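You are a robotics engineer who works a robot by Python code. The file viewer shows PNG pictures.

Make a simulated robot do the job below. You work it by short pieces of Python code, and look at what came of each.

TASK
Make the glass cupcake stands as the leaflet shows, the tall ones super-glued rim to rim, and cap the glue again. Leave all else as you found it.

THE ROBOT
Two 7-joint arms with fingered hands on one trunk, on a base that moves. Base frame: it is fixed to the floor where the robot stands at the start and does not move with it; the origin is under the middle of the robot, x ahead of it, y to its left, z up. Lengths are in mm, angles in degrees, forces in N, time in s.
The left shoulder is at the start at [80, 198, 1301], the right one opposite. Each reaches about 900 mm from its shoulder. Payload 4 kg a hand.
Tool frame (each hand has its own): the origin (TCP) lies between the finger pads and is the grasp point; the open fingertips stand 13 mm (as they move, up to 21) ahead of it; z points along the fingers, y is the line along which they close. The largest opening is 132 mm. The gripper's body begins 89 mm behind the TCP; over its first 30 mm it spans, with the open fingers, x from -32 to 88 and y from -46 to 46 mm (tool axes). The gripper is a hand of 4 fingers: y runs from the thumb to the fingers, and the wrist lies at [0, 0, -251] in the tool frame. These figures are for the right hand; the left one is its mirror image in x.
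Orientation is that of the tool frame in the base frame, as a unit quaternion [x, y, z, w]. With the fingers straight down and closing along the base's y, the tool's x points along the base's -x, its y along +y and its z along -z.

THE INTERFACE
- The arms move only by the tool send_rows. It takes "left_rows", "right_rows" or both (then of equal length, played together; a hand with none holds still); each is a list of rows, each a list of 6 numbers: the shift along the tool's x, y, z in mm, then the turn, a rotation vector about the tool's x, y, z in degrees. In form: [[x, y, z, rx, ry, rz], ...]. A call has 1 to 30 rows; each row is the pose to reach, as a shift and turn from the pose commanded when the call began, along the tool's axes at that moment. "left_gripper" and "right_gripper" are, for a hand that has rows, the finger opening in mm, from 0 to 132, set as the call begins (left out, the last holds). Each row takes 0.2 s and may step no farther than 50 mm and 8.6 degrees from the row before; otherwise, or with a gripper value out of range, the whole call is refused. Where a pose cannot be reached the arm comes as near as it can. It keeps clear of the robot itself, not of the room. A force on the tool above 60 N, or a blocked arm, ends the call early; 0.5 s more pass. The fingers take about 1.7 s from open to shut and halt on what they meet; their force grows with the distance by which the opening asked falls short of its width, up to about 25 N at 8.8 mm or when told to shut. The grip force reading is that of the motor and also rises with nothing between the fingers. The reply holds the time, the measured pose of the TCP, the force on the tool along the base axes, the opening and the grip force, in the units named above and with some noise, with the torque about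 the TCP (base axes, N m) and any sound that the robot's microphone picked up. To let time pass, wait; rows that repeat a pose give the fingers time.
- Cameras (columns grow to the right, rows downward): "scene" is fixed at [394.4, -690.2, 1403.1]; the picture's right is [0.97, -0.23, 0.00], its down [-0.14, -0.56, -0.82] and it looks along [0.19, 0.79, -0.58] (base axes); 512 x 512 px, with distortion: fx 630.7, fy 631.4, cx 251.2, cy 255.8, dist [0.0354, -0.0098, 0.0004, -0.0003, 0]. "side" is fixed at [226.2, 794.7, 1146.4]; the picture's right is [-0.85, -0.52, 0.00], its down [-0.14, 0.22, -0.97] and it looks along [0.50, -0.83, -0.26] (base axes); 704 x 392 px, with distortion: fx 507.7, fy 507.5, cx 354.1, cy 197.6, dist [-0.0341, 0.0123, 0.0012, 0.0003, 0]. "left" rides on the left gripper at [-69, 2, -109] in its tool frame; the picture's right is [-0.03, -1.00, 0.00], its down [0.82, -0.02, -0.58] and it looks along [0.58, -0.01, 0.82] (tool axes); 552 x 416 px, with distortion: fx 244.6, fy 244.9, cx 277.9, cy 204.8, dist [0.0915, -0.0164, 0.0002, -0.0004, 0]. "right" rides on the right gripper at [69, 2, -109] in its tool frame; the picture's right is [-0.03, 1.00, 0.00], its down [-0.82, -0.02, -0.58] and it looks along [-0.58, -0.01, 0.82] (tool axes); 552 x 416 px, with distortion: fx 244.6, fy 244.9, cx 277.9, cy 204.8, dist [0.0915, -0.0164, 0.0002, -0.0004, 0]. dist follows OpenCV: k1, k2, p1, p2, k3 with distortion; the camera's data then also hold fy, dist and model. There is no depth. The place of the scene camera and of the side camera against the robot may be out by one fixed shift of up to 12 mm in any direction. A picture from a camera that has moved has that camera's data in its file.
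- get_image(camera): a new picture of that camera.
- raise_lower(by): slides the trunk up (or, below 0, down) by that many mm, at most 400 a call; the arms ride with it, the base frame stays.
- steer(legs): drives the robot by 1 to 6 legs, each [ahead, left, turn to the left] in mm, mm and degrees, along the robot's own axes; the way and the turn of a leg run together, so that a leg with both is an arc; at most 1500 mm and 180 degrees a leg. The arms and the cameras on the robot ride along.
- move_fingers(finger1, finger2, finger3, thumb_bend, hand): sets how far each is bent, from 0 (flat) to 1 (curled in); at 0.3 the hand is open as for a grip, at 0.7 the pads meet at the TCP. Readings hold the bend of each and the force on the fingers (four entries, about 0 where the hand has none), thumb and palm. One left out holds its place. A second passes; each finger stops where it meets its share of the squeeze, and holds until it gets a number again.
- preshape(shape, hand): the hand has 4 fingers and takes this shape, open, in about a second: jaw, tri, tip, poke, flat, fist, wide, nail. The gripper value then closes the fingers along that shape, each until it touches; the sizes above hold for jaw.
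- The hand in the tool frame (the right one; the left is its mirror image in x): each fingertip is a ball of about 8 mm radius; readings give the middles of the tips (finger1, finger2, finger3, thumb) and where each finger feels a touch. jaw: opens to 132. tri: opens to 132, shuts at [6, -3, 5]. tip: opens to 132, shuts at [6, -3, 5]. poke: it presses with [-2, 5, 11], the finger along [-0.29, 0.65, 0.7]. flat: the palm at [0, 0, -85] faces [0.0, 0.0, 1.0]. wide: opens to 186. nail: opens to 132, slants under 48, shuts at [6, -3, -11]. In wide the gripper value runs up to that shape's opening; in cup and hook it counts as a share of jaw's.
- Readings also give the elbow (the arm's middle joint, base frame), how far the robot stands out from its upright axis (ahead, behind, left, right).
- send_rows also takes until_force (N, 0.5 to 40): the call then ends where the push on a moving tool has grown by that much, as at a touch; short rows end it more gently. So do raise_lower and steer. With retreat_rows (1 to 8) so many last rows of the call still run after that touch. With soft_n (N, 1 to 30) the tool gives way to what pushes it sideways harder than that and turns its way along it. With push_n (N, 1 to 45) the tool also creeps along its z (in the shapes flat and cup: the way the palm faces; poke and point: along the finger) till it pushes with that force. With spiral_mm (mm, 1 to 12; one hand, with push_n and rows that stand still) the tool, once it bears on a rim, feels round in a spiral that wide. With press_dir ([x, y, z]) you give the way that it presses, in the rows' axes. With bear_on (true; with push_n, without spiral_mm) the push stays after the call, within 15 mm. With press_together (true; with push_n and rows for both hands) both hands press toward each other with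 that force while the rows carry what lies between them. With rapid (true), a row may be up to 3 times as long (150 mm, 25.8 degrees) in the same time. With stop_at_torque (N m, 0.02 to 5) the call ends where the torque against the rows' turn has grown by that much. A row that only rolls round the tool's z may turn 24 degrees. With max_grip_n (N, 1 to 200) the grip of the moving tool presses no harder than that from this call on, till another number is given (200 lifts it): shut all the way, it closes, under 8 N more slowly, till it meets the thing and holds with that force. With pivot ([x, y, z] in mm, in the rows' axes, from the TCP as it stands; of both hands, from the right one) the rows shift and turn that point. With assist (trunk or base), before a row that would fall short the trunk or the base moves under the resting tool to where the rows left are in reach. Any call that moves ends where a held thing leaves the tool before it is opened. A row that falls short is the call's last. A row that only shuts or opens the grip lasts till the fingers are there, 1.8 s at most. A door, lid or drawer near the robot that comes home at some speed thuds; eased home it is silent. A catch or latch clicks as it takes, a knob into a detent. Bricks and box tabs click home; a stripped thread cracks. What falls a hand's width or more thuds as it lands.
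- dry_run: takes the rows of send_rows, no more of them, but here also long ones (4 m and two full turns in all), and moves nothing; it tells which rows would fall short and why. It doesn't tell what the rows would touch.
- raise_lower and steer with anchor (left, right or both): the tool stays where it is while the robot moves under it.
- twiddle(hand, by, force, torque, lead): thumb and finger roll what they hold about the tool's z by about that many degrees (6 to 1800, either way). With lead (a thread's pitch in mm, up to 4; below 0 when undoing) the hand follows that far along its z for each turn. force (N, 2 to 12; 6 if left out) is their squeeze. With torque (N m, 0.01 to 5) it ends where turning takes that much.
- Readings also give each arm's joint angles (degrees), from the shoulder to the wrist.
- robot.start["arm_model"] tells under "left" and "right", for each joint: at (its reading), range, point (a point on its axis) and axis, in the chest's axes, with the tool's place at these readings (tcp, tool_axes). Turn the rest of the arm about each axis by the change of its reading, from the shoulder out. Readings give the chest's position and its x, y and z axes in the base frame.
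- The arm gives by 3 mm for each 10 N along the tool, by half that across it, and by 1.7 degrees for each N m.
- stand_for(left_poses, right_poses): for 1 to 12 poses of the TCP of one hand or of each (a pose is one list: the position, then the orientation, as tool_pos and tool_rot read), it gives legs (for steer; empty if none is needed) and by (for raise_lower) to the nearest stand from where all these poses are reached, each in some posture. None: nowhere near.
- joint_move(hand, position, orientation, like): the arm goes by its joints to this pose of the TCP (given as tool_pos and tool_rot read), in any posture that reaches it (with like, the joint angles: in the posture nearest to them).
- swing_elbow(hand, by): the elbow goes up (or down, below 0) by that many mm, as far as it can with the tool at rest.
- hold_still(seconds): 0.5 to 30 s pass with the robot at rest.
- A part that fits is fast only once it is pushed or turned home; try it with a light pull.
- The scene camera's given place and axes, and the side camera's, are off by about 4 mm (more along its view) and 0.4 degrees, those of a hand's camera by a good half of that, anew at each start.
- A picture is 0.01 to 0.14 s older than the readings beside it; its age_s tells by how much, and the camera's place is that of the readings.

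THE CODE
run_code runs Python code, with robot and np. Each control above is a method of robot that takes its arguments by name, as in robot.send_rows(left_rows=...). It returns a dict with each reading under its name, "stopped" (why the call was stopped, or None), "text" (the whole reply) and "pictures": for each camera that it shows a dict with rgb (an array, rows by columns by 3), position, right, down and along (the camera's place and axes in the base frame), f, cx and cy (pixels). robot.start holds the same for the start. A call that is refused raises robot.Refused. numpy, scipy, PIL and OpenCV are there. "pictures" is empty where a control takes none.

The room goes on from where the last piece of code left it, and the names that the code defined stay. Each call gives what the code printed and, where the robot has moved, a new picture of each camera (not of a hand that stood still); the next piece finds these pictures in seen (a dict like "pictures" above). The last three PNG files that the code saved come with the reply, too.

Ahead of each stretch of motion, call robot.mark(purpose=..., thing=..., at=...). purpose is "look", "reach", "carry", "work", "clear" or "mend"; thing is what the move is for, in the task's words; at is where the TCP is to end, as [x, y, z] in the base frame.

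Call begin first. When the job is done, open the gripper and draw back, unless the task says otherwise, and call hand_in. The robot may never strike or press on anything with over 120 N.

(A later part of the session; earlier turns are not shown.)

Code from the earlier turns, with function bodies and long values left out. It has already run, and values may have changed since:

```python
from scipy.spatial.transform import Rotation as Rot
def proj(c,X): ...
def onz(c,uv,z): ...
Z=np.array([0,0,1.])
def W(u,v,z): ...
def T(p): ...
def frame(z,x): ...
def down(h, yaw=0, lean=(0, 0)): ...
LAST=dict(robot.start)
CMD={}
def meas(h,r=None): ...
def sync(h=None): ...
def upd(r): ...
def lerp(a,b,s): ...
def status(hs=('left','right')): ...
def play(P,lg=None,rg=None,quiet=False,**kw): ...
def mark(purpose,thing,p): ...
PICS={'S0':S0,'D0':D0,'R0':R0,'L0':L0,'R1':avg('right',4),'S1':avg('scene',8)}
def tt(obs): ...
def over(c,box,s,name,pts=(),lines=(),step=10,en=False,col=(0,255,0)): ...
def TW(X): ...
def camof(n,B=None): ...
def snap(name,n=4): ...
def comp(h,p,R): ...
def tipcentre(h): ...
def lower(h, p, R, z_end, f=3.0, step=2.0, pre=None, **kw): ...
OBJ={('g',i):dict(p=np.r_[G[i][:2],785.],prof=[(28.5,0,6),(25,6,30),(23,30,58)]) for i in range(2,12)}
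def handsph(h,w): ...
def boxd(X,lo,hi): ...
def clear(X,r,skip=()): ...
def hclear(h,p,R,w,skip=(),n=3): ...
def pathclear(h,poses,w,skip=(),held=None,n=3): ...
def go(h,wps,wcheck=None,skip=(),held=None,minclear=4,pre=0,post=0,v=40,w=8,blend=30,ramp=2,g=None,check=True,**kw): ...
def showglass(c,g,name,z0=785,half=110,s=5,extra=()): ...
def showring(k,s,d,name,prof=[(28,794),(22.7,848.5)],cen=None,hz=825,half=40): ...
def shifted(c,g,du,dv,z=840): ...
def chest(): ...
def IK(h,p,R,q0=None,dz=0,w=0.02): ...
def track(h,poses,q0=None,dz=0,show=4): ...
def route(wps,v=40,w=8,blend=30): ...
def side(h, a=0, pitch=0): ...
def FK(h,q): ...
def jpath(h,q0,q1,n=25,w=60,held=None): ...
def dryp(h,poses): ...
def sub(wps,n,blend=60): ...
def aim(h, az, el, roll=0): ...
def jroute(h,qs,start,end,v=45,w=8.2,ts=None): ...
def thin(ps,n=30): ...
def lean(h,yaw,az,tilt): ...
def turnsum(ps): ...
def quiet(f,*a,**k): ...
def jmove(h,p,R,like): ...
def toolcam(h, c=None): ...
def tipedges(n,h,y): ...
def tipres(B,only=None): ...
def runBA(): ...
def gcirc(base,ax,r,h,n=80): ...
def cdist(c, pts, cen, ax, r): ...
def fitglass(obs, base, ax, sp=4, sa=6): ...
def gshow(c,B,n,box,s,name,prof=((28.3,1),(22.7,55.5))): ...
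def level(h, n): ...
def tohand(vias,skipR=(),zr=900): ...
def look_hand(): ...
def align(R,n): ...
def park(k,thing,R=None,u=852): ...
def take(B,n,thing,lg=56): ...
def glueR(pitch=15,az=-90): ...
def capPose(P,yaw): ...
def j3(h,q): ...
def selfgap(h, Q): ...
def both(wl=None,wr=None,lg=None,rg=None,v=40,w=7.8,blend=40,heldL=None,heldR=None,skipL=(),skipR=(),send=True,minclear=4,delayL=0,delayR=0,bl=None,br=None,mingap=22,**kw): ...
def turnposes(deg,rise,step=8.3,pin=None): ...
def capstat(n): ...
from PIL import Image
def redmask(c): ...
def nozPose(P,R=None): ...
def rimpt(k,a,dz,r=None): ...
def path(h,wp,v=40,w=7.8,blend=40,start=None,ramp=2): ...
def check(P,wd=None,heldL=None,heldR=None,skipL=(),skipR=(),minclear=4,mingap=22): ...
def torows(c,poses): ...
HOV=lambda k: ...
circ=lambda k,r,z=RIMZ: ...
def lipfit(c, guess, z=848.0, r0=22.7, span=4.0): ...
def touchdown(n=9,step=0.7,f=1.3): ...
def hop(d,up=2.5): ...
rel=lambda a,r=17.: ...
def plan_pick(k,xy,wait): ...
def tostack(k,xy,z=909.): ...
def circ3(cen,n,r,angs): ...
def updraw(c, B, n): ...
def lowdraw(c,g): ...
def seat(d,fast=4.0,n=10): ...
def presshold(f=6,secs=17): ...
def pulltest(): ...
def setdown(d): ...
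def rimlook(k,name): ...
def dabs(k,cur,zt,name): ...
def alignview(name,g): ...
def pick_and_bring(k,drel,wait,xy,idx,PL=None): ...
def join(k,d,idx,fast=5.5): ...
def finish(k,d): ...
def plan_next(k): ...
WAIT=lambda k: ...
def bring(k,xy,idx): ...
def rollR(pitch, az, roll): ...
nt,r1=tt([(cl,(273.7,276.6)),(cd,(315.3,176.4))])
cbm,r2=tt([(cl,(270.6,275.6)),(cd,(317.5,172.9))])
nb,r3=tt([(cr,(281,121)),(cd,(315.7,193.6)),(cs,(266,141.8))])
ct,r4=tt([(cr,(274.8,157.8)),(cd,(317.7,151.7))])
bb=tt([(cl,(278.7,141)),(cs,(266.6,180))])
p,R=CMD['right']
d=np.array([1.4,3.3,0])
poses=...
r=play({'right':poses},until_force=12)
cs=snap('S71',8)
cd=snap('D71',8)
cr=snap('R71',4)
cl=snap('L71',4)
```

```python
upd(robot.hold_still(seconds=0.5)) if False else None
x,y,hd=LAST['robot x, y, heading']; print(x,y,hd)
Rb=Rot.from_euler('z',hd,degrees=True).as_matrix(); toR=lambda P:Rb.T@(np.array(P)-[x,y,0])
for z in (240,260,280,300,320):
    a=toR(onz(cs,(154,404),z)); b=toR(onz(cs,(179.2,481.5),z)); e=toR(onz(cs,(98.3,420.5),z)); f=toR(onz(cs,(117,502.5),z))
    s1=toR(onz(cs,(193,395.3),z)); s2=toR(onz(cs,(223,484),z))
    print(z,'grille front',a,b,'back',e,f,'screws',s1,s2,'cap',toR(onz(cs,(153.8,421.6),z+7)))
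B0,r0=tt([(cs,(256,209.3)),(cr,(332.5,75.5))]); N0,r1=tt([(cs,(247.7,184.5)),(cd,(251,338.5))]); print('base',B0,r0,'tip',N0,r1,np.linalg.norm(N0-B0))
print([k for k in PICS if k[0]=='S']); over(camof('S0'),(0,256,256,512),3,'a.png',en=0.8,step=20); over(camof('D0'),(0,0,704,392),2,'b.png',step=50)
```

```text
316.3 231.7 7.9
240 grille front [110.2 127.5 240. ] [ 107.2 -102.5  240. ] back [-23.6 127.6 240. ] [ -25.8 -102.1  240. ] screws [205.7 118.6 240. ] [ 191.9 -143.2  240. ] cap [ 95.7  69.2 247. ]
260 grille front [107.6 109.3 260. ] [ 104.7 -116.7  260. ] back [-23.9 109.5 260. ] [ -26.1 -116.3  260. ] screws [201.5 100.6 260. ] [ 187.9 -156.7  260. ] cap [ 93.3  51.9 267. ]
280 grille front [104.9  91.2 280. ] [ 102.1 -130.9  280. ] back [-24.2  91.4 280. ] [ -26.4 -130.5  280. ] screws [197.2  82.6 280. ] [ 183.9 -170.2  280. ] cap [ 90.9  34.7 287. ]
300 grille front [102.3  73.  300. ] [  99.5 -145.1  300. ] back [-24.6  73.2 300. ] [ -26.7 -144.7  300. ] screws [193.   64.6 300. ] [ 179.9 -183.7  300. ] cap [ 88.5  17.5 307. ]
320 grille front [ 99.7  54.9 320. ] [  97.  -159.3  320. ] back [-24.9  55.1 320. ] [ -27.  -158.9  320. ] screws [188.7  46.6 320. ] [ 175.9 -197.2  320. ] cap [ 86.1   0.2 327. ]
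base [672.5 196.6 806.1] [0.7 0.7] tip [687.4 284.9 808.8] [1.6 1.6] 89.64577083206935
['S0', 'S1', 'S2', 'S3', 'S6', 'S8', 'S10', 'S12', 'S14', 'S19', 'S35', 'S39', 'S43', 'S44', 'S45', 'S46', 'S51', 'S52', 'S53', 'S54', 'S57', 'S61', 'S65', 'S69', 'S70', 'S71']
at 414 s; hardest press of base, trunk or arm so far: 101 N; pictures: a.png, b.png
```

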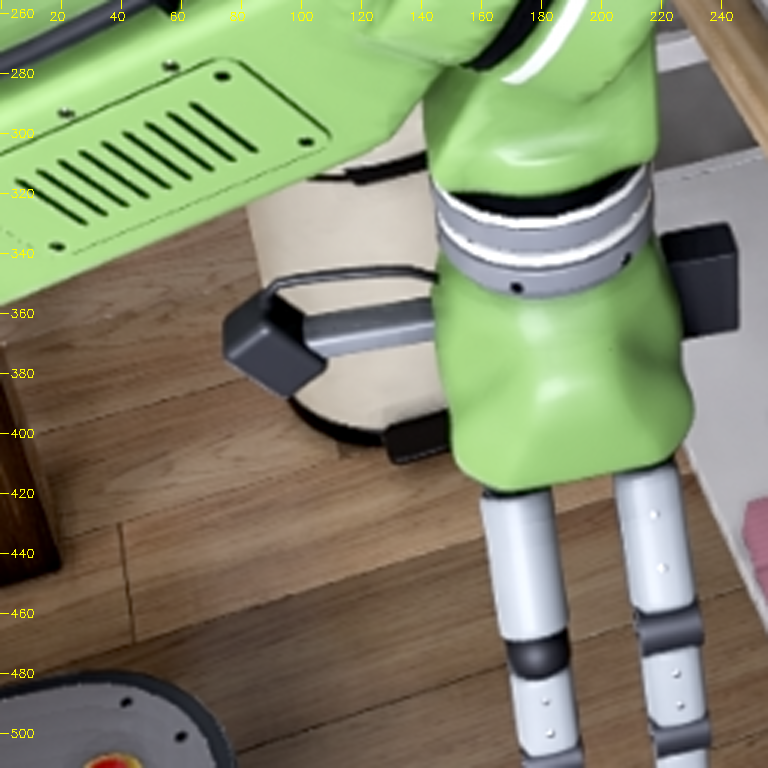

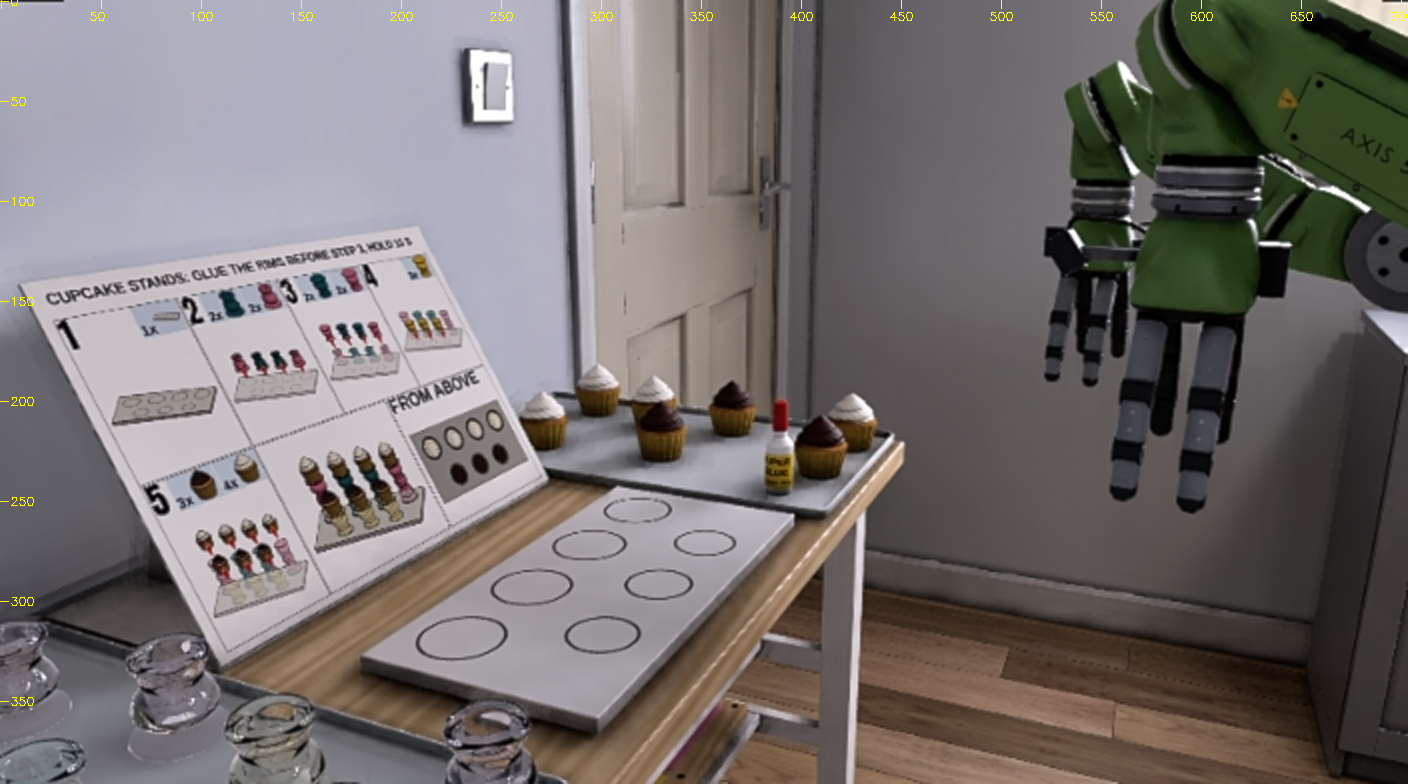

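```python
def fromR(P): return Rb@np.array(P,float)+[x,y,0]
CAPW=T(fromR((94,56,262))); print('cap in table frame',CAPW)
Rt=Rot.from_euler('z',7.27,degrees=True).as_matrix()
def wpose(p,R): return [float(a) for a in np.r_[W(*p),Rot.from_matrix(Rt@R).as_quat()]]
for h in ('right','left'):
  for yaw in (0,180,90):
    for dz in (60,25,6):
        R=down(h,yaw); p=CAPW+[0,0,dz]
        rows=torows(CMD[h],[(p,R)])
        t=robot.dry_run(**{h+'_rows':rows})['text'].split('\n')[0]
        s=robot.stand_for(**{h+'_poses':[wpose(p,R)]})
        print(h,yaw,dz,t[:330],'|',{k:s[k] for k in s if k in('legs','by')})
```

```text
cap in table frame [436.5 246.8 262. ]
right 0 60 right hand would fall short: row 1 (row 1: the arm would meet the other arm; short by 501.0 mm and 7.0 degrees; the last pose is in reach with the trunk moved by -300.0 mm; with assist the robot looks for a place from which the rows are in reach) | {'legs': [], 'by': -400.0}
right 0 25 right hand would fall short: row 1 (row 1: the arm would meet the other arm; short by 535.0 mm and 8.0 degrees; the last pose is in reach with the trunk moved by -350.0 mm; with assist the robot looks for a place from which the rows are in reach) | {'legs': [], 'by': -400.0}
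right 0 6 right hand would fall short: row 1 (row 1: the arm would meet the other arm; short by 554.0 mm and 7.0 degrees; no clear posture reaches the last pose from here; it does with the base 0.0 mm ahead and 450.0 to the left and the trunk moved by -300.0; with assist the robot looks for a place from which the rows are in reach) | {'legs': [[-225.0, 0.0, 0.0]], 'by': -600.0}
right 180 60 right hand would fall short: row 1 (row 1: the arm would meet the other arm; short by 500.0 mm and 119.0 degrees; the last pose is in reach with the trunk moved by -300.0 mm; with assist the robot looks for a place from which the rows are in reach) | {'legs': [], 'by': -400.0}
right 180 25 right hand would fall short: row 1 (row 1: the arm would meet the other arm; short by 534.0 mm and 122.0 degrees; the last pose is in reach with the trunk moved by -350.0 mm; with assist the robot looks for a place from which the rows are in reach) | {'legs': [], 'by': -400.0}
right 180 6 right hand would fall short: row 1 (row 1: the arm would meet the other arm; short by 553.0 mm and 124.0 degrees; no clear posture reaches the last pose from here; it does with the base 0.0 mm ahead and 450.0 to the left and the trunk moved by -300.0; with assist the robot looks for a place from which the rows are in reach) | {'legs': [[-225.0, 0.0, 0.0]], 'by': -600.0}
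right 90 60 right hand would fall short: row 1 (row 1: the arm would meet the other arm; short by 501.0 mm and 71.0 degrees; the last pose is in reach with the trunk moved by -300.0 mm; with assist the robot looks for a place from which the rows are in reach) | {'legs': [], 'by': -400.0}
right 90 25 right hand would fall short: row 1 (row 1: the arm would meet the other arm; short by 535.0 mm and 72.0 degrees; the last pose is in reach with the trunk moved by -350.0 mm; with assist the robot looks for a place from which the rows are in reach) | {'legs': [], 'by': -400.0}
right 90 6 right hand would fall short: row 1 (row 1: the arm would meet the other arm; short by 554.0 mm and 73.0 degrees; no clear posture reaches the last pose from here; it does with the base 0.0 mm ahead and 450.0 to the left and the trunk moved by -300.0; with assist the robot looks for a place from which the rows are in reach) | {'legs': [[-225.0, 0.0, 0.0]], 'by': -600.0}
left 0 60 left hand would fall short: row 1 (row 1: joint 3, 7 at its end (1 is at the shoulder); short by 482.0 mm and 88.0 degrees; the last pose is in reach with the trunk moved by -250.0 mm; with assist the robot looks for a place from which the rows are in reach) | {'legs': [], 'by': -400.0}
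left 0 25 left hand would fall short: row 1 (row 1: joint 7 at its end (1 is at the shoulder); short by 542.0 mm and 95.0 degrees; the last pose is in reach with the trunk moved by -300.0 mm; with assist the robot looks for a place from which the rows are in reach) | {'legs': [], 'by': -400.0}
left 0 6 left hand would fall short: row 1 (row 1: joint 7 at its end (1 is at the shoulder); short by 566.0 mm and 96.0 degrees; no clear posture reaches the last pose from here; it does with the base -141.0 mm ahead and -141.0 to the left and the trunk moved by -300.0; with assist the robot looks for a place from which the rows are in  | {'legs': [[-75.0, 0.0, 0.0]], 'by': -400.0}
left 180 60 left hand would fall short: row 1 (row 1: joint 7 at its end (1 is at the shoulder); short by 582.0 mm and 107.0 degrees; the last pose is in reach with the trunk moved by -250.0 mm; with assist the robot looks for a place from which the rows are in reach) | {'legs': [], 'by': -400.0}
left 180 25 left hand would fall short: row 1 (row 1: joint 7 at its end (1 is at the shoulder); short by 615.0 mm and 107.0 degrees; the last pose is in reach with the trunk moved by -300.0 mm; with assist the robot looks for a place from which the rows are in reach) | {'legs': [], 'by': -400.0}
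left 180 6 left hand would fall short: row 1 (row 1: joint 7 at its end (1 is at the shoulder); short by 634.0 mm and 108.0 degrees; no clear posture reaches the last pose from here; it does with the base -141.0 mm ahead and -141.0 to the left and the trunk moved by -300.0; with assist the robot looks for a place from which the rows are in | {'legs': [], 'by': -500.0}
left 90 60 left hand would fall short: row 1 (row 1: joint 7 at its end (1 is at the shoulder); short by 560.0 mm and 154.0 degrees; the last pose is in reach with the trunk moved by -250.0 mm; with assist the robot looks for a place from which the rows are in reach) | {'legs': [], 'by': -400.0}
left 90 25 left hand would fall short: row 1 (row 1: joint 7 at its end (1 is at the shoulder); short by 596.0 mm and 155.0 degrees; the last pose is in reach with the trunk moved by -300.0 mm; with assist the robot looks for a place from which the rows are in reach) | {'legs': [], 'by': -400.0}
left 90 6 left hand would fall short: row 1 (row 1: joint 7 at its end (1 is at the shoulder); short by 615.0 mm and 156.0 degrees; no clear posture reaches the last pose from here; it does with the base -141.0 mm ahead and -141.0 to the left and the trunk moved by -300.0; with assist the robot looks for a place from which the rows are in | {'legs': [[-75.0, 0.0, 0.0]], 'by': -400.0}
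at 414 s; hardest press of base, trunk or arm so far: 101 N; pictures: scene, side
```

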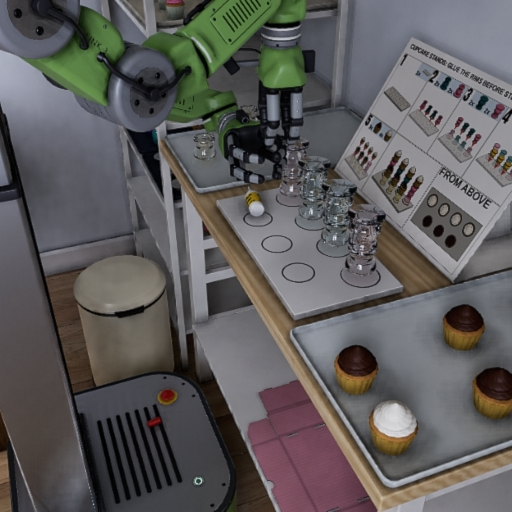

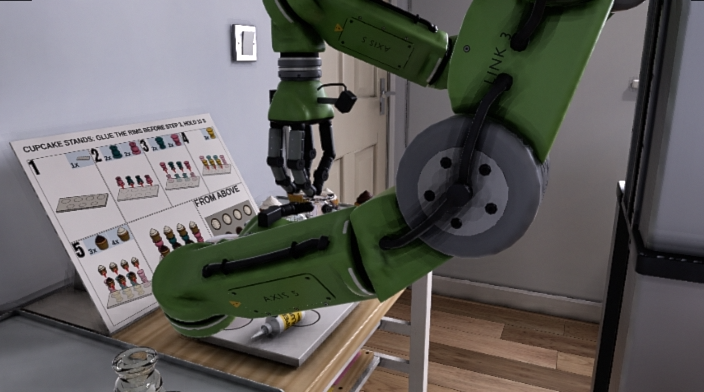

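```python
import io,contextlib
for h,yaw in (('right',0),('left',0),('left',180)):
    for z in (284,280,277,274,272,270,268,266):
        R=down(h,yaw); p=np.r_[CAPW[:2],z]
        t=robot.dry_run(**{h+'_rows':torows(CMD[h],[(p,R)])})['text'].split('\n')[0]
        s=robot.stand_for(**{h+'_poses':[wpose(p,R)]})
        i=t.find('degrees;')
        print(h,yaw,z,t[i+9:i+80],'|',{k:s[k] for k in s if k in('legs','by')})
```

```text
right 0 284 the last pose is in reach with the trunk moved by -350.0 mm; with assis | {'legs': [], 'by': -400.0}
right 0 280 the last pose is in reach with the trunk moved by -350.0 mm; with assis | {'legs': [], 'by': -400.0}
right 0 277 the last pose is in reach with the trunk moved by -350.0 mm; with assis | {'legs': [], 'by': -400.0}
right 0 274 the last pose is in reach with the trunk moved by -350.0 mm; with assis | {'legs': [], 'by': -500.0}
right 0 272 the last pose is in reach with the trunk moved by -350.0 mm; with assis | {'legs': [], 'by': -500.0}
right 0 270 the last pose is in reach with the trunk moved by -350.0 mm; with assis | {'legs': [], 'by': -500.0}
right 0 268 no clear posture reaches the last pose from here; it does with the base | {'legs': [[-225.0, 0.0, 0.0]], 'by': -600.0}
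right 0 266 no clear posture reaches the last pose from here; with assist the robot | {'legs': [[-225.0, 0.0, 0.0]], 'by': -600.0}
left 0 284 the last pose is in reach with the trunk moved by -300.0 mm; with assis | {'legs': [], 'by': -400.0}
left 0 280 the last pose is in reach with the trunk moved by -300.0 mm; with assis | {'legs': [], 'by': -400.0}
left 0 277 the last pose is in reach with the trunk moved by -300.0 mm; with assis | {'legs': [], 'by': -400.0}
left 0 274 the last pose is in reach with the trunk moved by -300.0 mm; with assis | {'legs': [], 'by': -400.0}
left 0 272 the last pose is in reach with the trunk moved by -300.0 mm; with assis | {'legs': [], 'by': -400.0}
left 0 270 the last pose is in reach with the trunk moved by -300.0 mm; with assis | {'legs': [], 'by': -400.0}
left 0 268 no clear posture reaches the last pose from here; it does with the base | {'legs': [[-75.0, 0.0, 0.0]], 'by': -400.0}
left 0 266 no clear posture reaches the last pose from here; it does with the base | {'legs': [[-150.0, -150.0, 0.0]], 'by': -400.0}
left 180 284 the last pose is in reach with the trunk moved by -300.0 mm; with assis | {'legs': [], 'by': -400.0}
left 180 280 the last pose is in reach with the trunk moved by -300.0 mm; with assis | {'legs': [], 'by': -400.0}
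left 180 277 the last pose is in reach with the trunk moved by -300.0 mm; with assis | {'legs': [], 'by': -400.0}
left 180 274 the last pose is in reach with the trunk moved by -300.0 mm; with assis | {'legs': [], 'by': -400.0}
left 180 272 the last pose is in reach with the trunk moved by -300.0 mm; with assis | {'legs': [], 'by': -400.0}
left 180 270 the last pose is in reach with the trunk moved by -300.0 mm; with assis | {'legs': [], 'by': -400.0}
left 180 268 no clear posture reaches the last pose from here; it does with the base | {'legs': [], 'by': -500.0}
left 180 266 no clear posture reaches the last pose from here; it does with the base | {'legs': [[-150.0, -150.0, 0.0]], 'by': -400.0}
at 414 s; hardest press of base, trunk or arm so far: 101 N; pictures: scene, side
```

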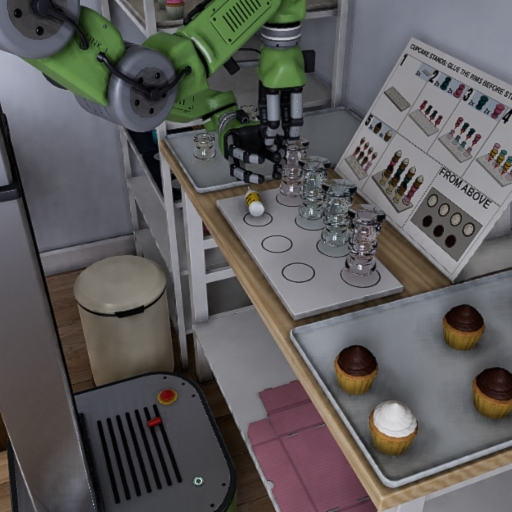

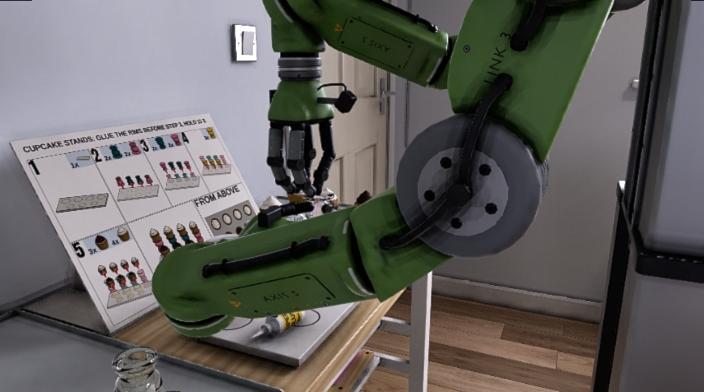

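```python
print('bin foot',T(onz(camof('S0'),(140,403),0)),T(onz(camof('S0'),(100,392),0)),T(onz(camof('S0'),(170,385),0)))
for z in (350,400,450,500): print(z,T(onz(cs,(74,290),z)),T(onz(cs,(166,281),z)))
c=camof('R71')
def cylsil(c,B,a,r,hs):
    out=[]; C=T(c['position'])
    for s in (-1,1):
        L=[]
        for h in hs:
            P=B+a*h; v=C-P; v=v-a*(v@a); d=np.linalg.norm(v); e1=v/d; e2=np.cross(a,e1); L.append(P+r*(r/d*e1+s*np.sqrt(1-(r/d)**2)*e2))
        out.append(proj(c,TW(L)))
    return out
def botdraw(c,B,a):
    A=np.arange(0,360,8); cir=lambda h,r:proj(c,TW(circ3(B+a*h,a,r,A)))
    return cylsil(c,B,a,14.5,np.arange(0,53,3))+[cir(0,14.5),cir(66.5,7),proj(c,TW([B+a*h for h in np.arange(66,91,2)]))]
Bb=np.array([672.8,196.3,808.]); ab=np.array([np.cos(np.radians(80.5)),np.sin(np.radians(80.5)),0])
over(c,(310,40,420,110),10,'a.png',en=0.8,lines=botdraw(c,Bb,ab))
Image.fromarray(np.hstack([over(cs,(230,175,280,225),12,None,en=0.8,lines=botdraw(cs,Bb,ab)),over(cd,(245,300,315,350),12,None,en=0.8,lines=botdraw(cd,Bb,ab))])).save('b.png')
```

```text
bin foot [443.7 555.1   0. ] [342.4 640.8   0. ] [543.2 591.6   0. ]
350 [331.7 692.9 350. ] [574.2 640.2 350. ]
400 [330.7 625.1 400. ] [561.8 574.9 400. ]
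450 [329.7 557.4 450. ] [549.4 509.6 450. ]
500 [328.7 489.6 500. ] [536.9 444.3 500. ]
at 414 s; hardest press of base, trunk or arm so far: 101 N; pictures: a.png, b.png
```

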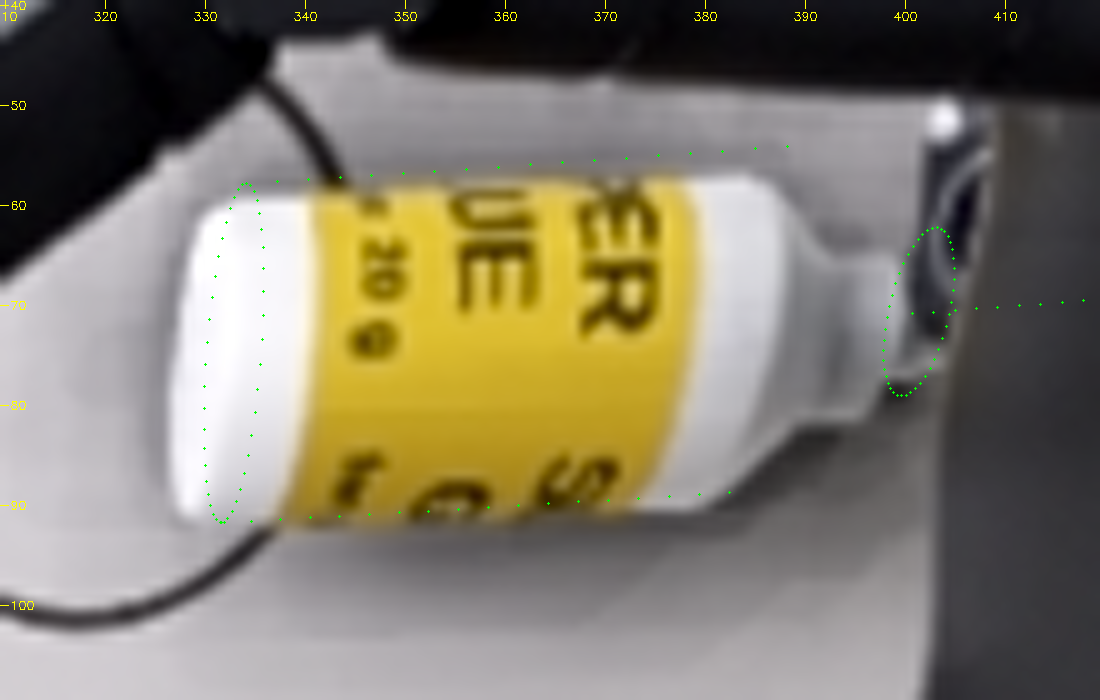

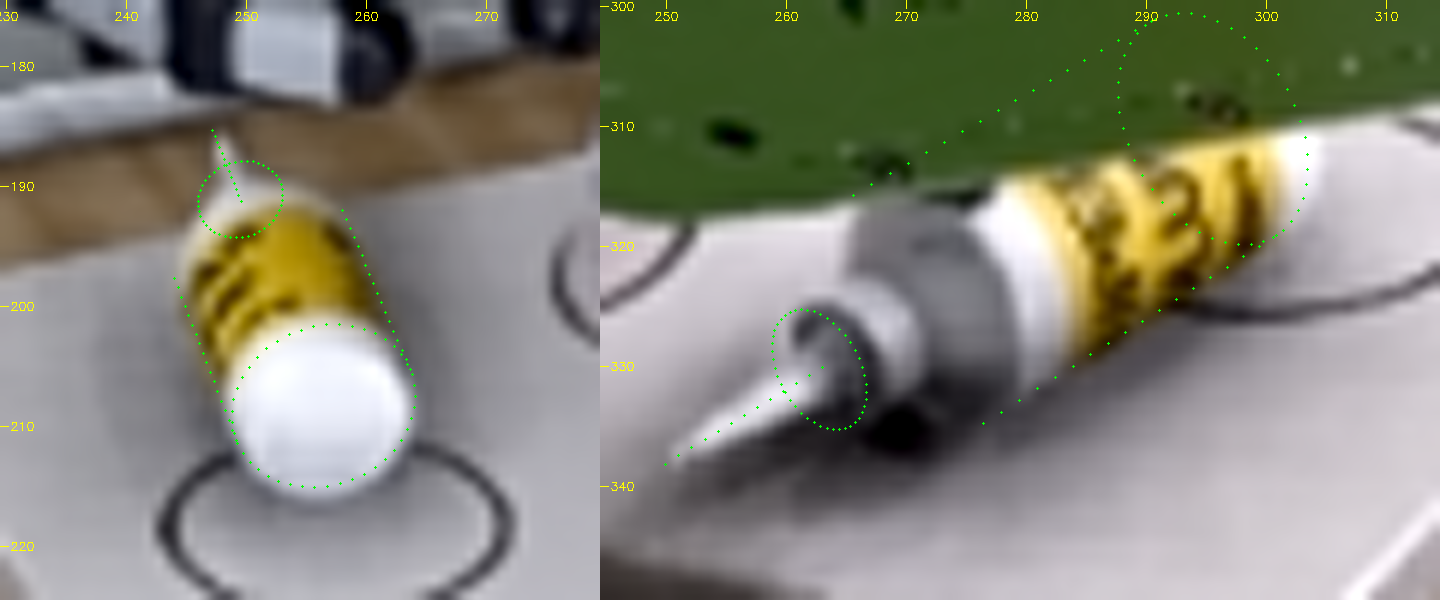

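```python
sync_needed=False
Bb=np.array([673.2,193.8,807.6]); azb=79.3; ab=np.array([np.cos(np.radians(azb)),np.sin(np.radians(azb)),0])
HM=28.5
def lyingPose(leanb=8):
    R=down('right',azb-180); s=np.cross(ab,Z)  # s: horizontal, away from the robot
    z=-Z*np.cos(np.radians(leanb))+s*np.sin(np.radians(leanb)); R=frame(z,ab)
    return (Bb+ab*HM-R[:,2]*4.5,R)
OBJ[('b',0)]={'p':np.array([678,222,793.]),'prof':[(15,0,29)]}
for lb in (0,6,10):
    g=lyingPose(lb); print(lb,g[0],hclear('right',*g,42,skip=[('b',0)],n=4))
def horiz(az,pitch):
    z=np.array([np.cos(np.radians(az))*np.cos(np.radians(pitch)),np.sin(np.radians(az))*np.cos(np.radians(pitch)),-np.sin(np.radians(pitch))]); return frame(z,[0,0,1])
g=lyingPose(8); p,R=CMD['right']
P1=path('right',[(np.array([672,180,950.]),lerp((p,R),g,0.6)[1]),(g[0]-g[1][:,2]*60,g[1]),g])
Q=quiet(track,'right',P1); print('approach',len(P1),selfgap('right',Q).min(),np.round(Q[-1]),pathclear('right',P1,42,[('b',0)]))
HELDL=np.array([[-14,0,4.5,15],[5,0,4.5,15],[18,0,4.5,15],[34,0,4.5,8],[48,0,4.5,4],[60,0,4.5,2.5]],float)
for az,pt,pos in ((50,8,(648,15)),(60,8,(648,30)),(70,10,(648,40))):
    Rp=horiz(az,pt); e=(np.array([pos[0],pos[1],793.5+2])+Rp[:,0]*HM-Rp[:,2]*4.5,Rp)
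    P2=path('right',[(g[0]-g[1][:,2]*45,g[1]),(np.array([655,130,875.]),lerp(g,e,0.45)[1]),(e[0]+[0,5,40],e[1]),e],start=g)
    Q=quiet(track,'right',P1+P2)[len(P1):]; print(az,len(P2),np.round(selfgap('right',Q)),pathclear('right',P2,27,[('b',0),'table'],HELDL)); print(np.round(Q[::3]),np.round(Q[-1]))
s0=CMD['left']
for pos,yaw in (((700,470,950),-30),((720,480,930),-30),((720,480,930),0),((700,520,930),-30)):
    e=(np.array(pos,float),down('left',yaw))
    vias=[(np.array([690,215,985.]),rollR(15,-100,130)),(np.array([725,330,975.]),rollR(50,-100,70)),e]
    PL=path('left',vias,blend=35,w=8.2); Q=quiet(track,'left',PL); print(pos,yaw,len(PL),np.round(selfgap('left',Q).min()),np.round(Q[-1]),pathclear('left',PL,10))
```

```text
0 [678.5 221.8 812.1] [(-4.9, ('g', 8)), (5.6, 'table'), (29.8, ('g', 6)), (108.9, ('g', 7))]
6 [678.  221.9 812.1] [(0.3, ('g', 8)), (2.6, 'table'), (33.7, ('g', 6)), (114.8, ('g', 7))]
10 [677.7 221.9 812. ] [(0.6, 'table'), (3.9, ('g', 8)), (36.6, ('g', 6)), (116.5, ('g', 7))]
approach 15 82.40702896115994 [ -46.  -34.   61.   60.   24. -100.   88.] [(1.6, 'table'), (2.1, ('g', 8)), (32.8, ('g', 6))]
50 15 [ 96. 103. 110. 107.  94.  69.  33. -10. -19.   7.  31.  51.  68.  77.  80.] [(6.9, ('g', 8)), (27.7, ('g', 6)), (47.3, ('g', 7))]
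[[ -46.  -35.   63.   62.   25. -102.   89.]
 [ -35.  -56.   62.   86.   28.  -88.   77.]
 [  -3.  -65.   49.   99.   53.  -71.   34.]
 [  44.  -58.   44.   86.   92. -105.    8.]
 [  68.  -40.   42.   57.  119. -139.   15.]] [  70.  -30.   34.   48.  117. -138.    9.]
60 14 [ 96. 104. 108. 100.  80.  46.   5. -25.  -4.  18.  38.  57.  69.  74.] [(7.0, ('g', 8)), (26.6, ('g', 6)), (39.3, ('c', 'C1'))]
[[ -46.  -35.   63.   62.   25. -103.   90.]
 [ -32.  -56.   62.   87.   31.  -87.   71.]
 [   8.  -63.   50.   95.   65.  -83.   25.]
 [  47.  -52.   48.   75.  100. -119.   12.]
 [  62.  -30.   39.   45.  120. -142.   14.]] [  62.  -26.   36.   43.  118. -141.   10.]
70 14 [ 96. 103. 106.  97.  75.  42.   5. -24.  -7.  12.  30.  49.  64.  69.] [(6.8, ('c', 'C1')), (7.0, ('g', 8)), (24.5, ('g', 6))]
[[ -46.  -35.   63.   62.   25. -103.   89.]
 [ -31.  -55.   63.   86.   34.  -90.   69.]
 [   8.  -61.   54.   92.   67.  -90.   26.]
 [  41.  -50.   52.   71.  100. -123.   15.]
 [  54.  -27.   42.   41.  118. -144.   15.]] [  54.  -24.   38.   40.  116. -142.   12.]
(700, 470, 950) -30 23 5.0 [  15.  -32.   51.   98.   72. -162.  -63.] [(13.4, ('g', 8)), (20.2, ('b', 0)), (27.2, ('g', 6))]
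(720, 480, 930) -30 23 5.0 [  16.  -26.   46.   95.   65. -154.  -71.] [(13.4, ('g', 8)), (20.2, ('b', 0)), (27.2, ('g', 6))]
(720, 480, 930) 0 22 5.0 [  16.  -33.   58.   86.   58. -145.  -49.] [(13.4, ('g', 8)), (20.0, ('b', 0)), (27.2, ('g', 6))]
(700, 520, 930) -30 23 5.0 [  24.  -24.   42.   99.   68. -157.  -77.] [(13.4, ('g', 8)), (20.2, ('b', 0)), (27.3, ('g', 6))]
at 414 s; hardest press of base, trunk or arm so far: 101 N; pictures: none, as the robot has not moved
```

```python
s0=CMD['left']
for pos,yaw in (((745,420,935),-30),((760,430,935),-40),((770,440,930),-50)):
  e=(np.array(pos,float),down('left',yaw))
  for v1,az1,v2 in (((690,150,975),-100,(750,290,990)),((700,160,985),-105,(765,290,995))):
    Ra=rollR(12,az1,140)
    vias=[(np.array(v1,float),Ra),(np.array(v2,float),lerp((s0[0],Ra),e,0.45)[1]),e]
    PL=path('left',vias,blend=35,w=8.2); Q=quiet(track,'left',PL); sg=selfgap('left',Q); print(pos,yaw,v1,len(PL),np.round(sg.min()),sg.argmin(),np.round(sg[-1]),np.round(Q[-1]),'J6min',Q[:,5].min().round(),pathclear('left',PL,10))
g=lyingPose(8); p,R=CMD['right']
P1=path('right',[(np.array([672,180,950.]),lerp((p,R),g,0.6)[1]),(g[0]-g[1][:,2]*60,g[1]),g])
for az,pt,pos in ((55,8,(648,15)),(60,8,(650,40)),(65,9,(652,60))):
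  for v1,azv in (((675,225,930),90),((680,215,950),100),((670,200,900),95)):
    Rp=horiz(az,pt); e=(np.array([pos[0],pos[1],793.5+2])+Rp[:,0]*HM-Rp[:,2]*4.5,Rp)
    Rv=horiz(azv,15)
    P2=path('right',[(g[0]-g[1][:,2]*50,g[1]),(np.array(v1,float),lerp(g,(g[0],Rv),0.6)[1]),(np.array([675,130,v1[2]-25.]),Rv),(e[0]+[4,10,30],lerp((g[0],Rv),e,0.8)[1]),e],start=g)
    Q=quiet(track,'right',P1+P2)[len(P1):]; sg=selfgap('right',Q); print(az,v1,len(P2),np.round(sg.min()),sg.argmin(),np.round(Q[-1]),'J6',Q[:,5].min().round(),Q[:,5].max().round(),pathclear('right',P2[2:],27,[('b',0),'table'],HELDL))
```

```text
(745, 420, 935) -30 (690, 150, 975) 17 16.0 12 23.0 [   4.  -31.   60.   82.   58. -145.  -67.] J6min -146.0 [(13.1, ('g', 8)), (18.9, ('b', 0)), (24.9, ('g', 6))]
(745, 420, 935) -30 (700, 160, 985) 18 24.0 14 27.0 [   4.  -29.   57.   84.   59. -147.  -65.] J6min -150.0 [(10.7, ('g', 8)), (19.3, ('b', 0)), (23.3, ('g', 6))]
(760, 430, 935) -40 (690, 150, 975) 17 21.0 7 38.0 [   6.  -25.   56.   82.   59. -147.  -77.] J6min -150.0 [(13.1, ('g', 8)), (18.7, ('b', 0)), (24.9, ('g', 6))]
(760, 430, 935) -40 (700, 160, 985) 17 31.0 2 42.0 [   6.  -24.   53.   84.   61. -149.  -75.] J6min -153.0 [(10.6, ('g', 8)), (19.6, ('b', 0)), (23.4, ('g', 6))]
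(770, 440, 930) -50 (690, 150, 975) 17 24.0 7 51.0 [   7.  -20.   50.   83.   60. -148.  -87.] J6min -153.0 [(13.1, ('g', 8)), (18.7, ('b', 0)), (24.9, ('g', 6))]
(770, 440, 930) -50 (700, 160, 985) 17 31.0 2 56.0 [   7.  -18.   46.   86.   62. -150.  -85.] J6min -157.0 [(10.6, ('g', 8)), (19.5, ('b', 0)), (23.4, ('g', 6))]
55 (675, 225, 930) 17 4.0 9 [  67.  -28.   37.   43.  117. -140.   10.] J6 -143.0 -94.0 [(7.4, ('g', 6)), (9.7, ('g', 8)), (15.3, ('g', 7))]
55 (680, 215, 950) 19 2.0 10 [  67.  -28.   39.   41.  117. -140.    9.] J6 -146.0 -101.0 [(7.2, ('g', 7)), (9.1, ('g', 8)), (10.7, ('g', 6))]
55 (670, 200, 900) 18 6.0 9 [  67.  -28.   39.   41.  117. -140.    9.] J6 -143.0 -94.0 [(5.9, ('g', 6)), (6.9, ('g', 7)), (9.2, ('g', 8))]
60 (675, 225, 930) 17 -2.0 10 [  60.  -28.   37.   44.  117. -138.    9.] J6 -140.0 -94.0 [(8.3, ('g', 6)), (9.2, ('g', 8)), (16.0, ('g', 7))]
60 (680, 215, 950) 18 4.0 10 [  60.  -29.   39.   41.  116. -137.    7.] J6 -145.0 -101.0 [(9.5, ('g', 7)), (9.5, ('g', 8)), (10.0, ('g', 6))]
60 (670, 200, 900) 17 4.0 9 [  60.  -28.   38.   42.  116. -137.    8.] J6 -140.0 -94.0 [(5.8, ('g', 6)), (7.2, ('g', 7)), (9.3, ('g', 8))]
65 (675, 225, 930) 16 3.0 10 [  53.  -28.   37.   45.  116. -135.    8.] J6 -137.0 -94.0 [(7.4, ('g', 6)), (9.5, ('g', 8)), (17.3, ('g', 7))]
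65 (680, 215, 950) 17 7.0 10 [  53.  -29.   39.   42.  115. -134.    7.] J6 -143.0 -101.0 [(8.9, ('g', 7)), (9.8, ('g', 8)), (9.9, ('g', 6))]
65 (670, 200, 900) 17 8.0 9 [  53.  -29.   39.   43.  115. -134.    7.] J6 -137.0 -94.0 [(5.1, ('g', 6)), (7.5, ('g', 7)), (9.1, ('g', 8))]
at 414 s; hardest press of base, trunk or arm so far: 101 N; pictures: none, as the robot has not moved
```

```python
for az,pt,pos in ((-15,8,(648,225)),(0,8,(648,235)),(15,8,(648,240)),(30,8,(648,245)),(45,8,(648,250)),(60,9,(648,250))):
    Rp=horiz(az,pt); e=(np.array([pos[0],pos[1],793.5+2])+Rp[:,0]*HM-Rp[:,2]*4.5,Rp)
    P2=path('right',[(g[0]-g[1][:,2]*45+[-8,0,0],lerp(g,e,0.1)[1]),(np.array([655,(g[0][1]+e[0][1])/2,880.]),lerp(g,e,0.5)[1]),(e[0]+[0,0,32],e[1]),e],start=g)
    Q=quiet(track,'right',P1+P2)[len(P1):]; sg=selfgap('right',Q); print(az,len(P2),np.round(sg.min()),sg.argmin(),np.round(Q[-1]),'J2',Q[:,1].min().round(),'J6',Q[:,5].min().round(),Q[:,5].max().round(),pathclear('right',P2[1:],27,[('b',0),'table'],HELDL))
    print(np.round(Q[::3]))
print([(j['range']) for j in robot.start['arm_model']['right']['joints']] if 'joints' in robot.start['arm_model']['right'] else robot.start['arm_model']['right'])
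```

```text
-15 18 79.0 17 [-56. -18. -12. 117. -38. -65. 172.] J2 -54.0 J6 -100.0 -65.0 [(17.5, ('g', 8)), (44.3, ('g', 6)), (116.0, ('g', 7))]
[[ -47.  -37.   62.   63.   23. -100.   91.]
 [ -54.  -50.   63.   79.   11.  -89.  108.]
 [ -67.  -54.   57.   85.  -11.  -80.  139.]
 [ -80.  -21.   -4.  116.  -24.  -94.  172.]
 [ -71.  -17.  -12.  119.  -33.  -83.  172.]
 [ -60.  -18.  -12.  120.  -37.  -72.  172.]]
0 16 78.0 15 [-58. -21. -12. 115. -45. -52. 172.] J2 -56.0 J6 -100.0 -52.0 [(17.2, ('g', 8)), (43.9, ('g', 6)), (115.5, ('g', 7))]
[[ -47.  -37.   62.   64.   24. -100.   90.]
 [ -53.  -52.   62.   82.   11.  -85.  105.]
 [ -66.  -56.   53.   89.  -15.  -70.  137.]
 [ -79.  -22.  -10.  119.  -33.  -79.  172.]
 [ -67.  -21.  -12.  119.  -42.  -65.  172.]
 [ -58.  -21.  -12.  115.  -45.  -52.  172.]]
15 15 85.0 14 [-57. -25. -12. 113. -55. -36. 172.] J2 -58.0 J6 -100.0 -36.0 [(17.0, ('g', 8)), (43.4, ('g', 6)), (114.9, ('g', 7))]
[[ -46.  -37.   63.   64.   24. -100.   90.]
 [ -51.  -53.   61.   84.   14.  -82.   99.]
 [ -61.  -58.   50.   93.  -13.  -59.  126.]
 [ -77.  -28.   -8.  117.  -43.  -62.  172.]
 [ -61.  -26.  -12.  117.  -53.  -43.  172.]]
30 15 86.0 14 [-52. -27. -12. 111. -68. -17. 172.] J2 -60.0 J6 -100.0 -17.0 [(16.6, ('g', 8)), (42.8, ('g', 6)), (114.3, ('g', 7))]
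[[ -46.  -37.   63.   64.   24. -100.   89.]
 [ -47.  -53.   61.   84.   18.  -82.   92.]
 [ -52.  -60.   51.   94.    1.  -51.  102.]
 [ -65.  -51.   27.   98.  -49.  -34.  157.]
 [ -56.  -29.  -12.  115.  -66.  -22.  172.]]
45 14 99.0 0 [-57. -34.  10.  76.  14.  37.  62.] J2 -60.0 J6 -100.0 37.0 [(16.2, ('g', 8)), (42.2, ('g', 6)), (113.9, ('g', 7))]
[[ -46.  -37.   63.   64.   25. -100.   89.]
 [ -44.  -54.   61.   85.   23.  -80.   85.]
 [ -41.  -60.   49.   94.   20.  -46.   76.]
 [ -45.  -52.   27.   94.   29.   -6.   57.]
 [ -57.  -36.   11.   79.   16.   35.   61.]]
60 14 56.0 13 [-20. -32.  10.  76. 130. -53. -29.] J2 -58.0 J6 -100.0 -43.0 [(15.7, ('g', 8)), (41.7, ('g', 6)), (110.4, ('g', 7))]
[[ -46.  -37.   63.   64.   25. -100.   88.]
 [ -40.  -53.   62.   84.   29.  -83.   79.]
 [ -31.  -58.   50.   93.   41.  -56.   55.]
 [ -22.  -50.   30.   92.   81.  -43.   12.]
 [ -20.  -34.   12.   79.  128.  -52.  -26.]]
{'at': [16.86, -21.62, 66.3, 73.37, 105.83, 163.87, -1.03], 'range': [[-107.0, 107.0], [-66.0, 124.0], [-26.0, 95.0], [2.0, 147.0], [-164.0, 164.0], [-164.0, 164.0], [-172.0, 172.0]], 'point': [[78.6, -197.1, 100.3], [78.7, -197.1, 0.3], [19.6, -179.3, -155.9], [157.3, -221.0, -249.8], [255.9, -250.9, -235.6], [431.1, -303.9, -137.8], [431.1, -303.9, -207.8]], 'axis': [[0.001, -0.0003, -1.0], [-0.29, -0.957, 0.0], [-0.29, -0.957, 0.0], [-0.29, -0.957, 0.0], [0.8441, -0.2558, 0.4713], [0.8664, -0.0158, -0.4991], [0.0013, -0.0003, -1.0]], 'slides': [False, False, False, False, False, False, False], 'tcp': [431.4, -304.0, -389.2], 'tool_axes': [[-1.0, 0.0001, -0.0013], [0.0001, 1.0, -0.0003], [0.0013, -0.0003, -1.0]]}
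at 414 s; hardest press of base, trunk or arm so far: 101 N; pictures: none, as the robot has not moved
```

```python
SH=np.array([120.,1.3,0])
sh=lambda P,dz=0:[(q+SH,Rq) for q,Rq in P]
g=lyingPose(8); p,R=CMD['right']; startR=(p-SH,R); startL=(CMD['left'][0]-SH,CMD['left'][1])
P1=path('right',[(np.array([640,190,940.]),lerp((p,R),g,0.6)[1]),(g[0]-g[1][:,2]*60,g[1]),g],start=startR)
Rp=horiz(55,8); e=(np.array([650,15,795.5])+Rp[:,0]*HM-Rp[:,2]*4.5,Rp)
P2=path('right',[(g[0]-g[1][:,2]*45,g[1]),(np.array([650,150,885.]),lerp(g,e,0.45)[1]),(e[0]+[0,5,40],e[1]),e],start=g)
Q=quiet(track,'right',sh(P1+P2)); print(np.round(selfgap('right',Q))); print(np.round(Q[len(P1)-1]),np.round(Q[-1]),Q[:,5].min(),Q[:,5].max(),pathclear('right',P2[1:],27,[('b',0),'table'],HELDL))
qe=Q[-1]
# left: to a parking pose beside the robot
for pos,yaw in (((500,600,950),30),((480,630,950),45),((500,600,950),0),((520,570,960),0)):
    eL=(np.array(pos,float),down('left',yaw))
    Ra=rollR(20,-100,135)
    PL=path('left',[(np.array([580,190,970.]),Ra),(np.array([620,400,985.]),lerp((startL[0],Ra),eL,0.55)[1]),eL],start=startL,w=8.2)
    QL=quiet(track,'left',sh(PL)); print(pos,yaw,len(PL),np.round(selfgap('left',QL).min()),np.round(QL[-1]),QL[:,5].min().round(),pathclear('left',PL,10))
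print('column foot',toR(onz(cs,(80,413),255)),toR(onz(cs,(97,500),255)))
# right: down to the deck, trunk lowered
for dz in (-350,-400,-450):
  for yaw in (0,180):
    tg=(np.r_[CAPW[:2],269.]+np.array([18. if yaw==180 else -18.,0,0]),down('right',yaw))
    q,e1,a1=IK('right',tg[0],tg[1],np.array([-85,-20,40,60,40,-120,40 if yaw==0 else -140.]),dz,w=0.05); print(dz,yaw,np.round(q),round(e1,1),round(a1,1))
```

```text
[81. 80. 78. 76. 74. 72. 70. 68. 65. 63. 60. 65. 75. 82. 85. 82. 71. 60. 62. 58. 49. 34. 17. -0. 11. 26. 43. 64. 80. 87.]
[-34. -10.  51.  46.  24. -97.  75.] [  43.  -10.   25.   40.  116. -112.    1.] -146.22939962076924 -81.2375360391592 [(9.5, ('g', 8)), (30.7, ('g', 6)), (48.4, ('g', 7))]
(500, 600, 950) 30 21 5.0 [  46.  -43.   68.   86.   58. -146.  -48.] -148.0 [(16.3, 'rack'), (61.7, 'table'), (70.4, ('g', 2))]
(480, 630, 950) 45 23 2.0 [  53.  -42.   71.   82.   57. -144.  -41.] -146.0 [(19.0, 'rack'), (61.6, 'table'), (70.4, ('g', 2))]
(500, 600, 950) 0 20 10.0 [  46.  -37.   58.   93.   65. -154.  -71.] -158.0 [(5.9, 'rack'), (61.6, 'table'), (70.4, ('g', 2))]
(520, 570, 960) 0 19 10.0 [  39.  -40.   63.   92.   66. -154.  -64.] -156.0 [(14.6, 'rack'), (61.7, 'table'), (70.4, ('g', 2))]
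column foot [-59.7 152.7 255. ] [-62.9 -91.6 255. ]
-350 0 [-91. -16.  21.  54.  19. -70.  20.] 0.1 0.0
-350 180 [ -83.  -16.   21.   54.   19.  -70. -168.] 0.1 0.0
-400 0 [-91. -25.  29.  65.  23. -81.  24.] 0.0 0.0
-400 180 [ -82.  -24.   28.   65.   23.  -82. -164.] 0.0 0.0
-450 0 [-91. -31.  34.  74.  27. -92.  29.] 0.0 0.0
-450 180 [ -82.  -31.   34.   74.   28.  -92. -160.] 0.0 0.0
at 414 s; hardest press of base, trunk or arm so far: 101 N; pictures: none, as the robot has not moved
```

```python
def gap2(h,Q):
    o=np.array([j3(h,q) for q in Q]); return np.hypot(o[:,0]+60,np.maximum(o[:,1]-115,0))-63
for az,pos in ((55,(650,15)),(60,(650,30))):
  Rp=horiz(az,8); e=(np.array([*pos,795.5])+Rp[:,0]*HM-Rp[:,2]*4.5,Rp)
  for v1,azv,v2 in (((665,215,890),88,(668,120,880)),((660,215,880),95,(665,140,875)),((660,220,875),85,(660,150,870))):
    Rv=horiz(azv,18)
    P2=path('right',[(g[0]-g[1][:,2]*40,g[1]),(np.array(v1,float),lerp(g,(g[0],Rv),0.55)[1]),(np.array(v2,float),Rv),(e[0]+[3,8,28],lerp((g[0],Rv),e,0.85)[1]),e],start=g)
    Q=quiet(track,'right',sh(P1+P2))[len(P1):]; print(az,v1,len(P2),np.round(selfgap('right',Q).min()),np.round(gap2('right',Q).min()),np.round(Q[-1]),'J6',Q[:,5].min().round(),Q[:,5].max().round(),pathclear('right',P2[2:],27,[('b',0),'table'],HELDL),pathclear('right',P2[2:-3],27,[k for k in OBJ],HELDL,n=1))
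for pos,yaw in (((743,415,915),-30),((700,440,930),-30)):
    eL=(np.array(pos,float),down('left',yaw)); Ra=rollR(15,-98,138)
    PL=path('left',[(np.array([610,190,975.]),Ra),(np.array([680,320,975.]),lerp((startL[0],Ra),eL,0.5)[1]),eL],start=startL,w=8.2)
    QL=quiet(track,'left',sh(PL)); print(pos,yaw,len(PL),np.round(selfgap('left',QL).min()),np.round(gap2('left',QL).min()),np.round(QL[-1]),QL[:,5].min().round(),pathclear('left',PL,10))
```

```text
55 (665, 215, 890) 16 35.0 42.0 [  43.  -12.   29.   36.  115. -111.   -1.] J6 -119.0 -95.0 [(9.9, ('g', 8)), (14.3, ('g', 6)), (19.3, ('g', 7))] [(33.1, 'table')]
55 (660, 215, 880) 17 38.0 49.0 [  43.  -12.   30.   35.  115. -111.   -1.] J6 -122.0 -97.0 [(10.6, ('g', 8)), (12.1, ('g', 6)), (18.4, ('g', 7))] [(28.1, 'table')]
55 (660, 220, 875) 16 31.0 41.0 [  43.  -11.   28.   37.  115. -111.   -0.] J6 -114.0 -91.0 [(11.2, ('g', 8)), (20.8, ('g', 6)), (32.0, ('g', 7))] [(32.0, 'table')]
60 (665, 215, 890) 16 33.0 42.0 [  40.   -9.   28.   34.  115. -113.   -0.] J6 -119.0 -95.0 [(9.7, ('g', 8)), (15.3, ('g', 6)), (20.9, ('g', 7))] [(33.8, 'table')]
60 (660, 215, 880) 17 38.0 49.0 [  40.   -9.   29.   33.  115. -113.   -0.] J6 -122.0 -97.0 [(10.4, ('g', 8)), (12.2, ('g', 6)), (17.3, ('g', 7))] [(27.8, 'table')]
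60 (660, 220, 875) 16 33.0 41.0 [  40.   -8.   27.   35.  115. -114.    0.] J6 -116.0 -91.0 [(10.9, ('g', 8)), (20.3, ('g', 6)), (32.6, ('g', 7))] [(31.7, 'table')]
(743, 415, 915) -30 17 31.0 36.0 [   3.   -2.   47.   61.   49. -133.  -74.] -141.0 [(58.5, ('g', 4)), (60.9, 'table'), (68.7, ('g', 2))]
(700, 440, 930) -30 17 31.0 36.0 [   7.  -12.   53.   68.   54. -141.  -72.] -143.0 [(60.9, 'table'), (68.7, ('g', 2)), (74.2, ('g', 4))]
at 414 s; hardest press of base, trunk or arm so far: 101 N; pictures: none, as the robot has not moved
```

```python
mark('mend','glue',CMD['right'][0]-SH)
r=upd(robot.steer(legs=[[-120,0,0]])); sync('left'); sync('right'); status()
print(LAST['robot x, y, heading'],LAST['chest position'],LAST['trunk travel left (down, up)'],[l for l in r['text'].split('\n') if 'heard' in l or 'bump' in l])
def robotframe():
    global x,y,hd,Rb
    x,y,hd=LAST['robot x, y, heading']; Rb=Rot.from_euler('z',hd,degrees=True).as_matrix()
robotframe()
cs=snap('S72',6); cr=snap('R72',4); cd=snap('D72',4)
uv=proj(cs,fromR((94,56,262)))[0]; print(uv)
over(cs,(int(uv[0])-40,int(uv[1])-40,int(uv[0])+40,int(uv[1])+40),8,'a.png',en=0.8,pts=[uv])
uv=proj(cr,W(*(Bb+ab*40)))[0].astype(int); print(uv)
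over(cr,(uv[0]-60,max(0,uv[1]-45),uv[0]+60,uv[1]+45),8,'b.png',en=0.8,lines=botdraw(cr,Bb,ab))
```

```text
t 415.3 stopped: stopped in leg 1: the held thing left the tool; the commanded pose is now the measured one []
  left pos [669.1 137.9 924.1] err [0. 0. 0.] rot err 0.00 F [ 0.5 -0.9 -0.6] w 13.2 gf 0.1 ff [0.0, 0.0, 0.0, 0.0, 0.1, 0.0] 
     q [-1.2, -26.6, 31.3, 64.4, 124.9, -108.4, -166.3] elbow [ 393.4  392.8 1069.6]
  right pos [690.4 137.5 976.7] err [0. 0. 0.] rot err 0.00 F [-0.1  0.4  0. ] w 0.0 gf 14.1 ff [0.0, 0.0, 0.1, 0.0, 0.1, 0.0] 
     q [-27.4, -45.6, 79.4, 78.5, 59.6, -147.1, 7.1] elbow [ 429.4   -0.2 1148.5]
[316.9, 231.7, 7.9] [317.4, 236.5, 1382.8] [-793.0, 47.0] []
[154.1 421.6]
[369  75]
at 415 s; hardest press of base, trunk or arm so far: 101 N; pictures: scene, side, a.png, b.png
```

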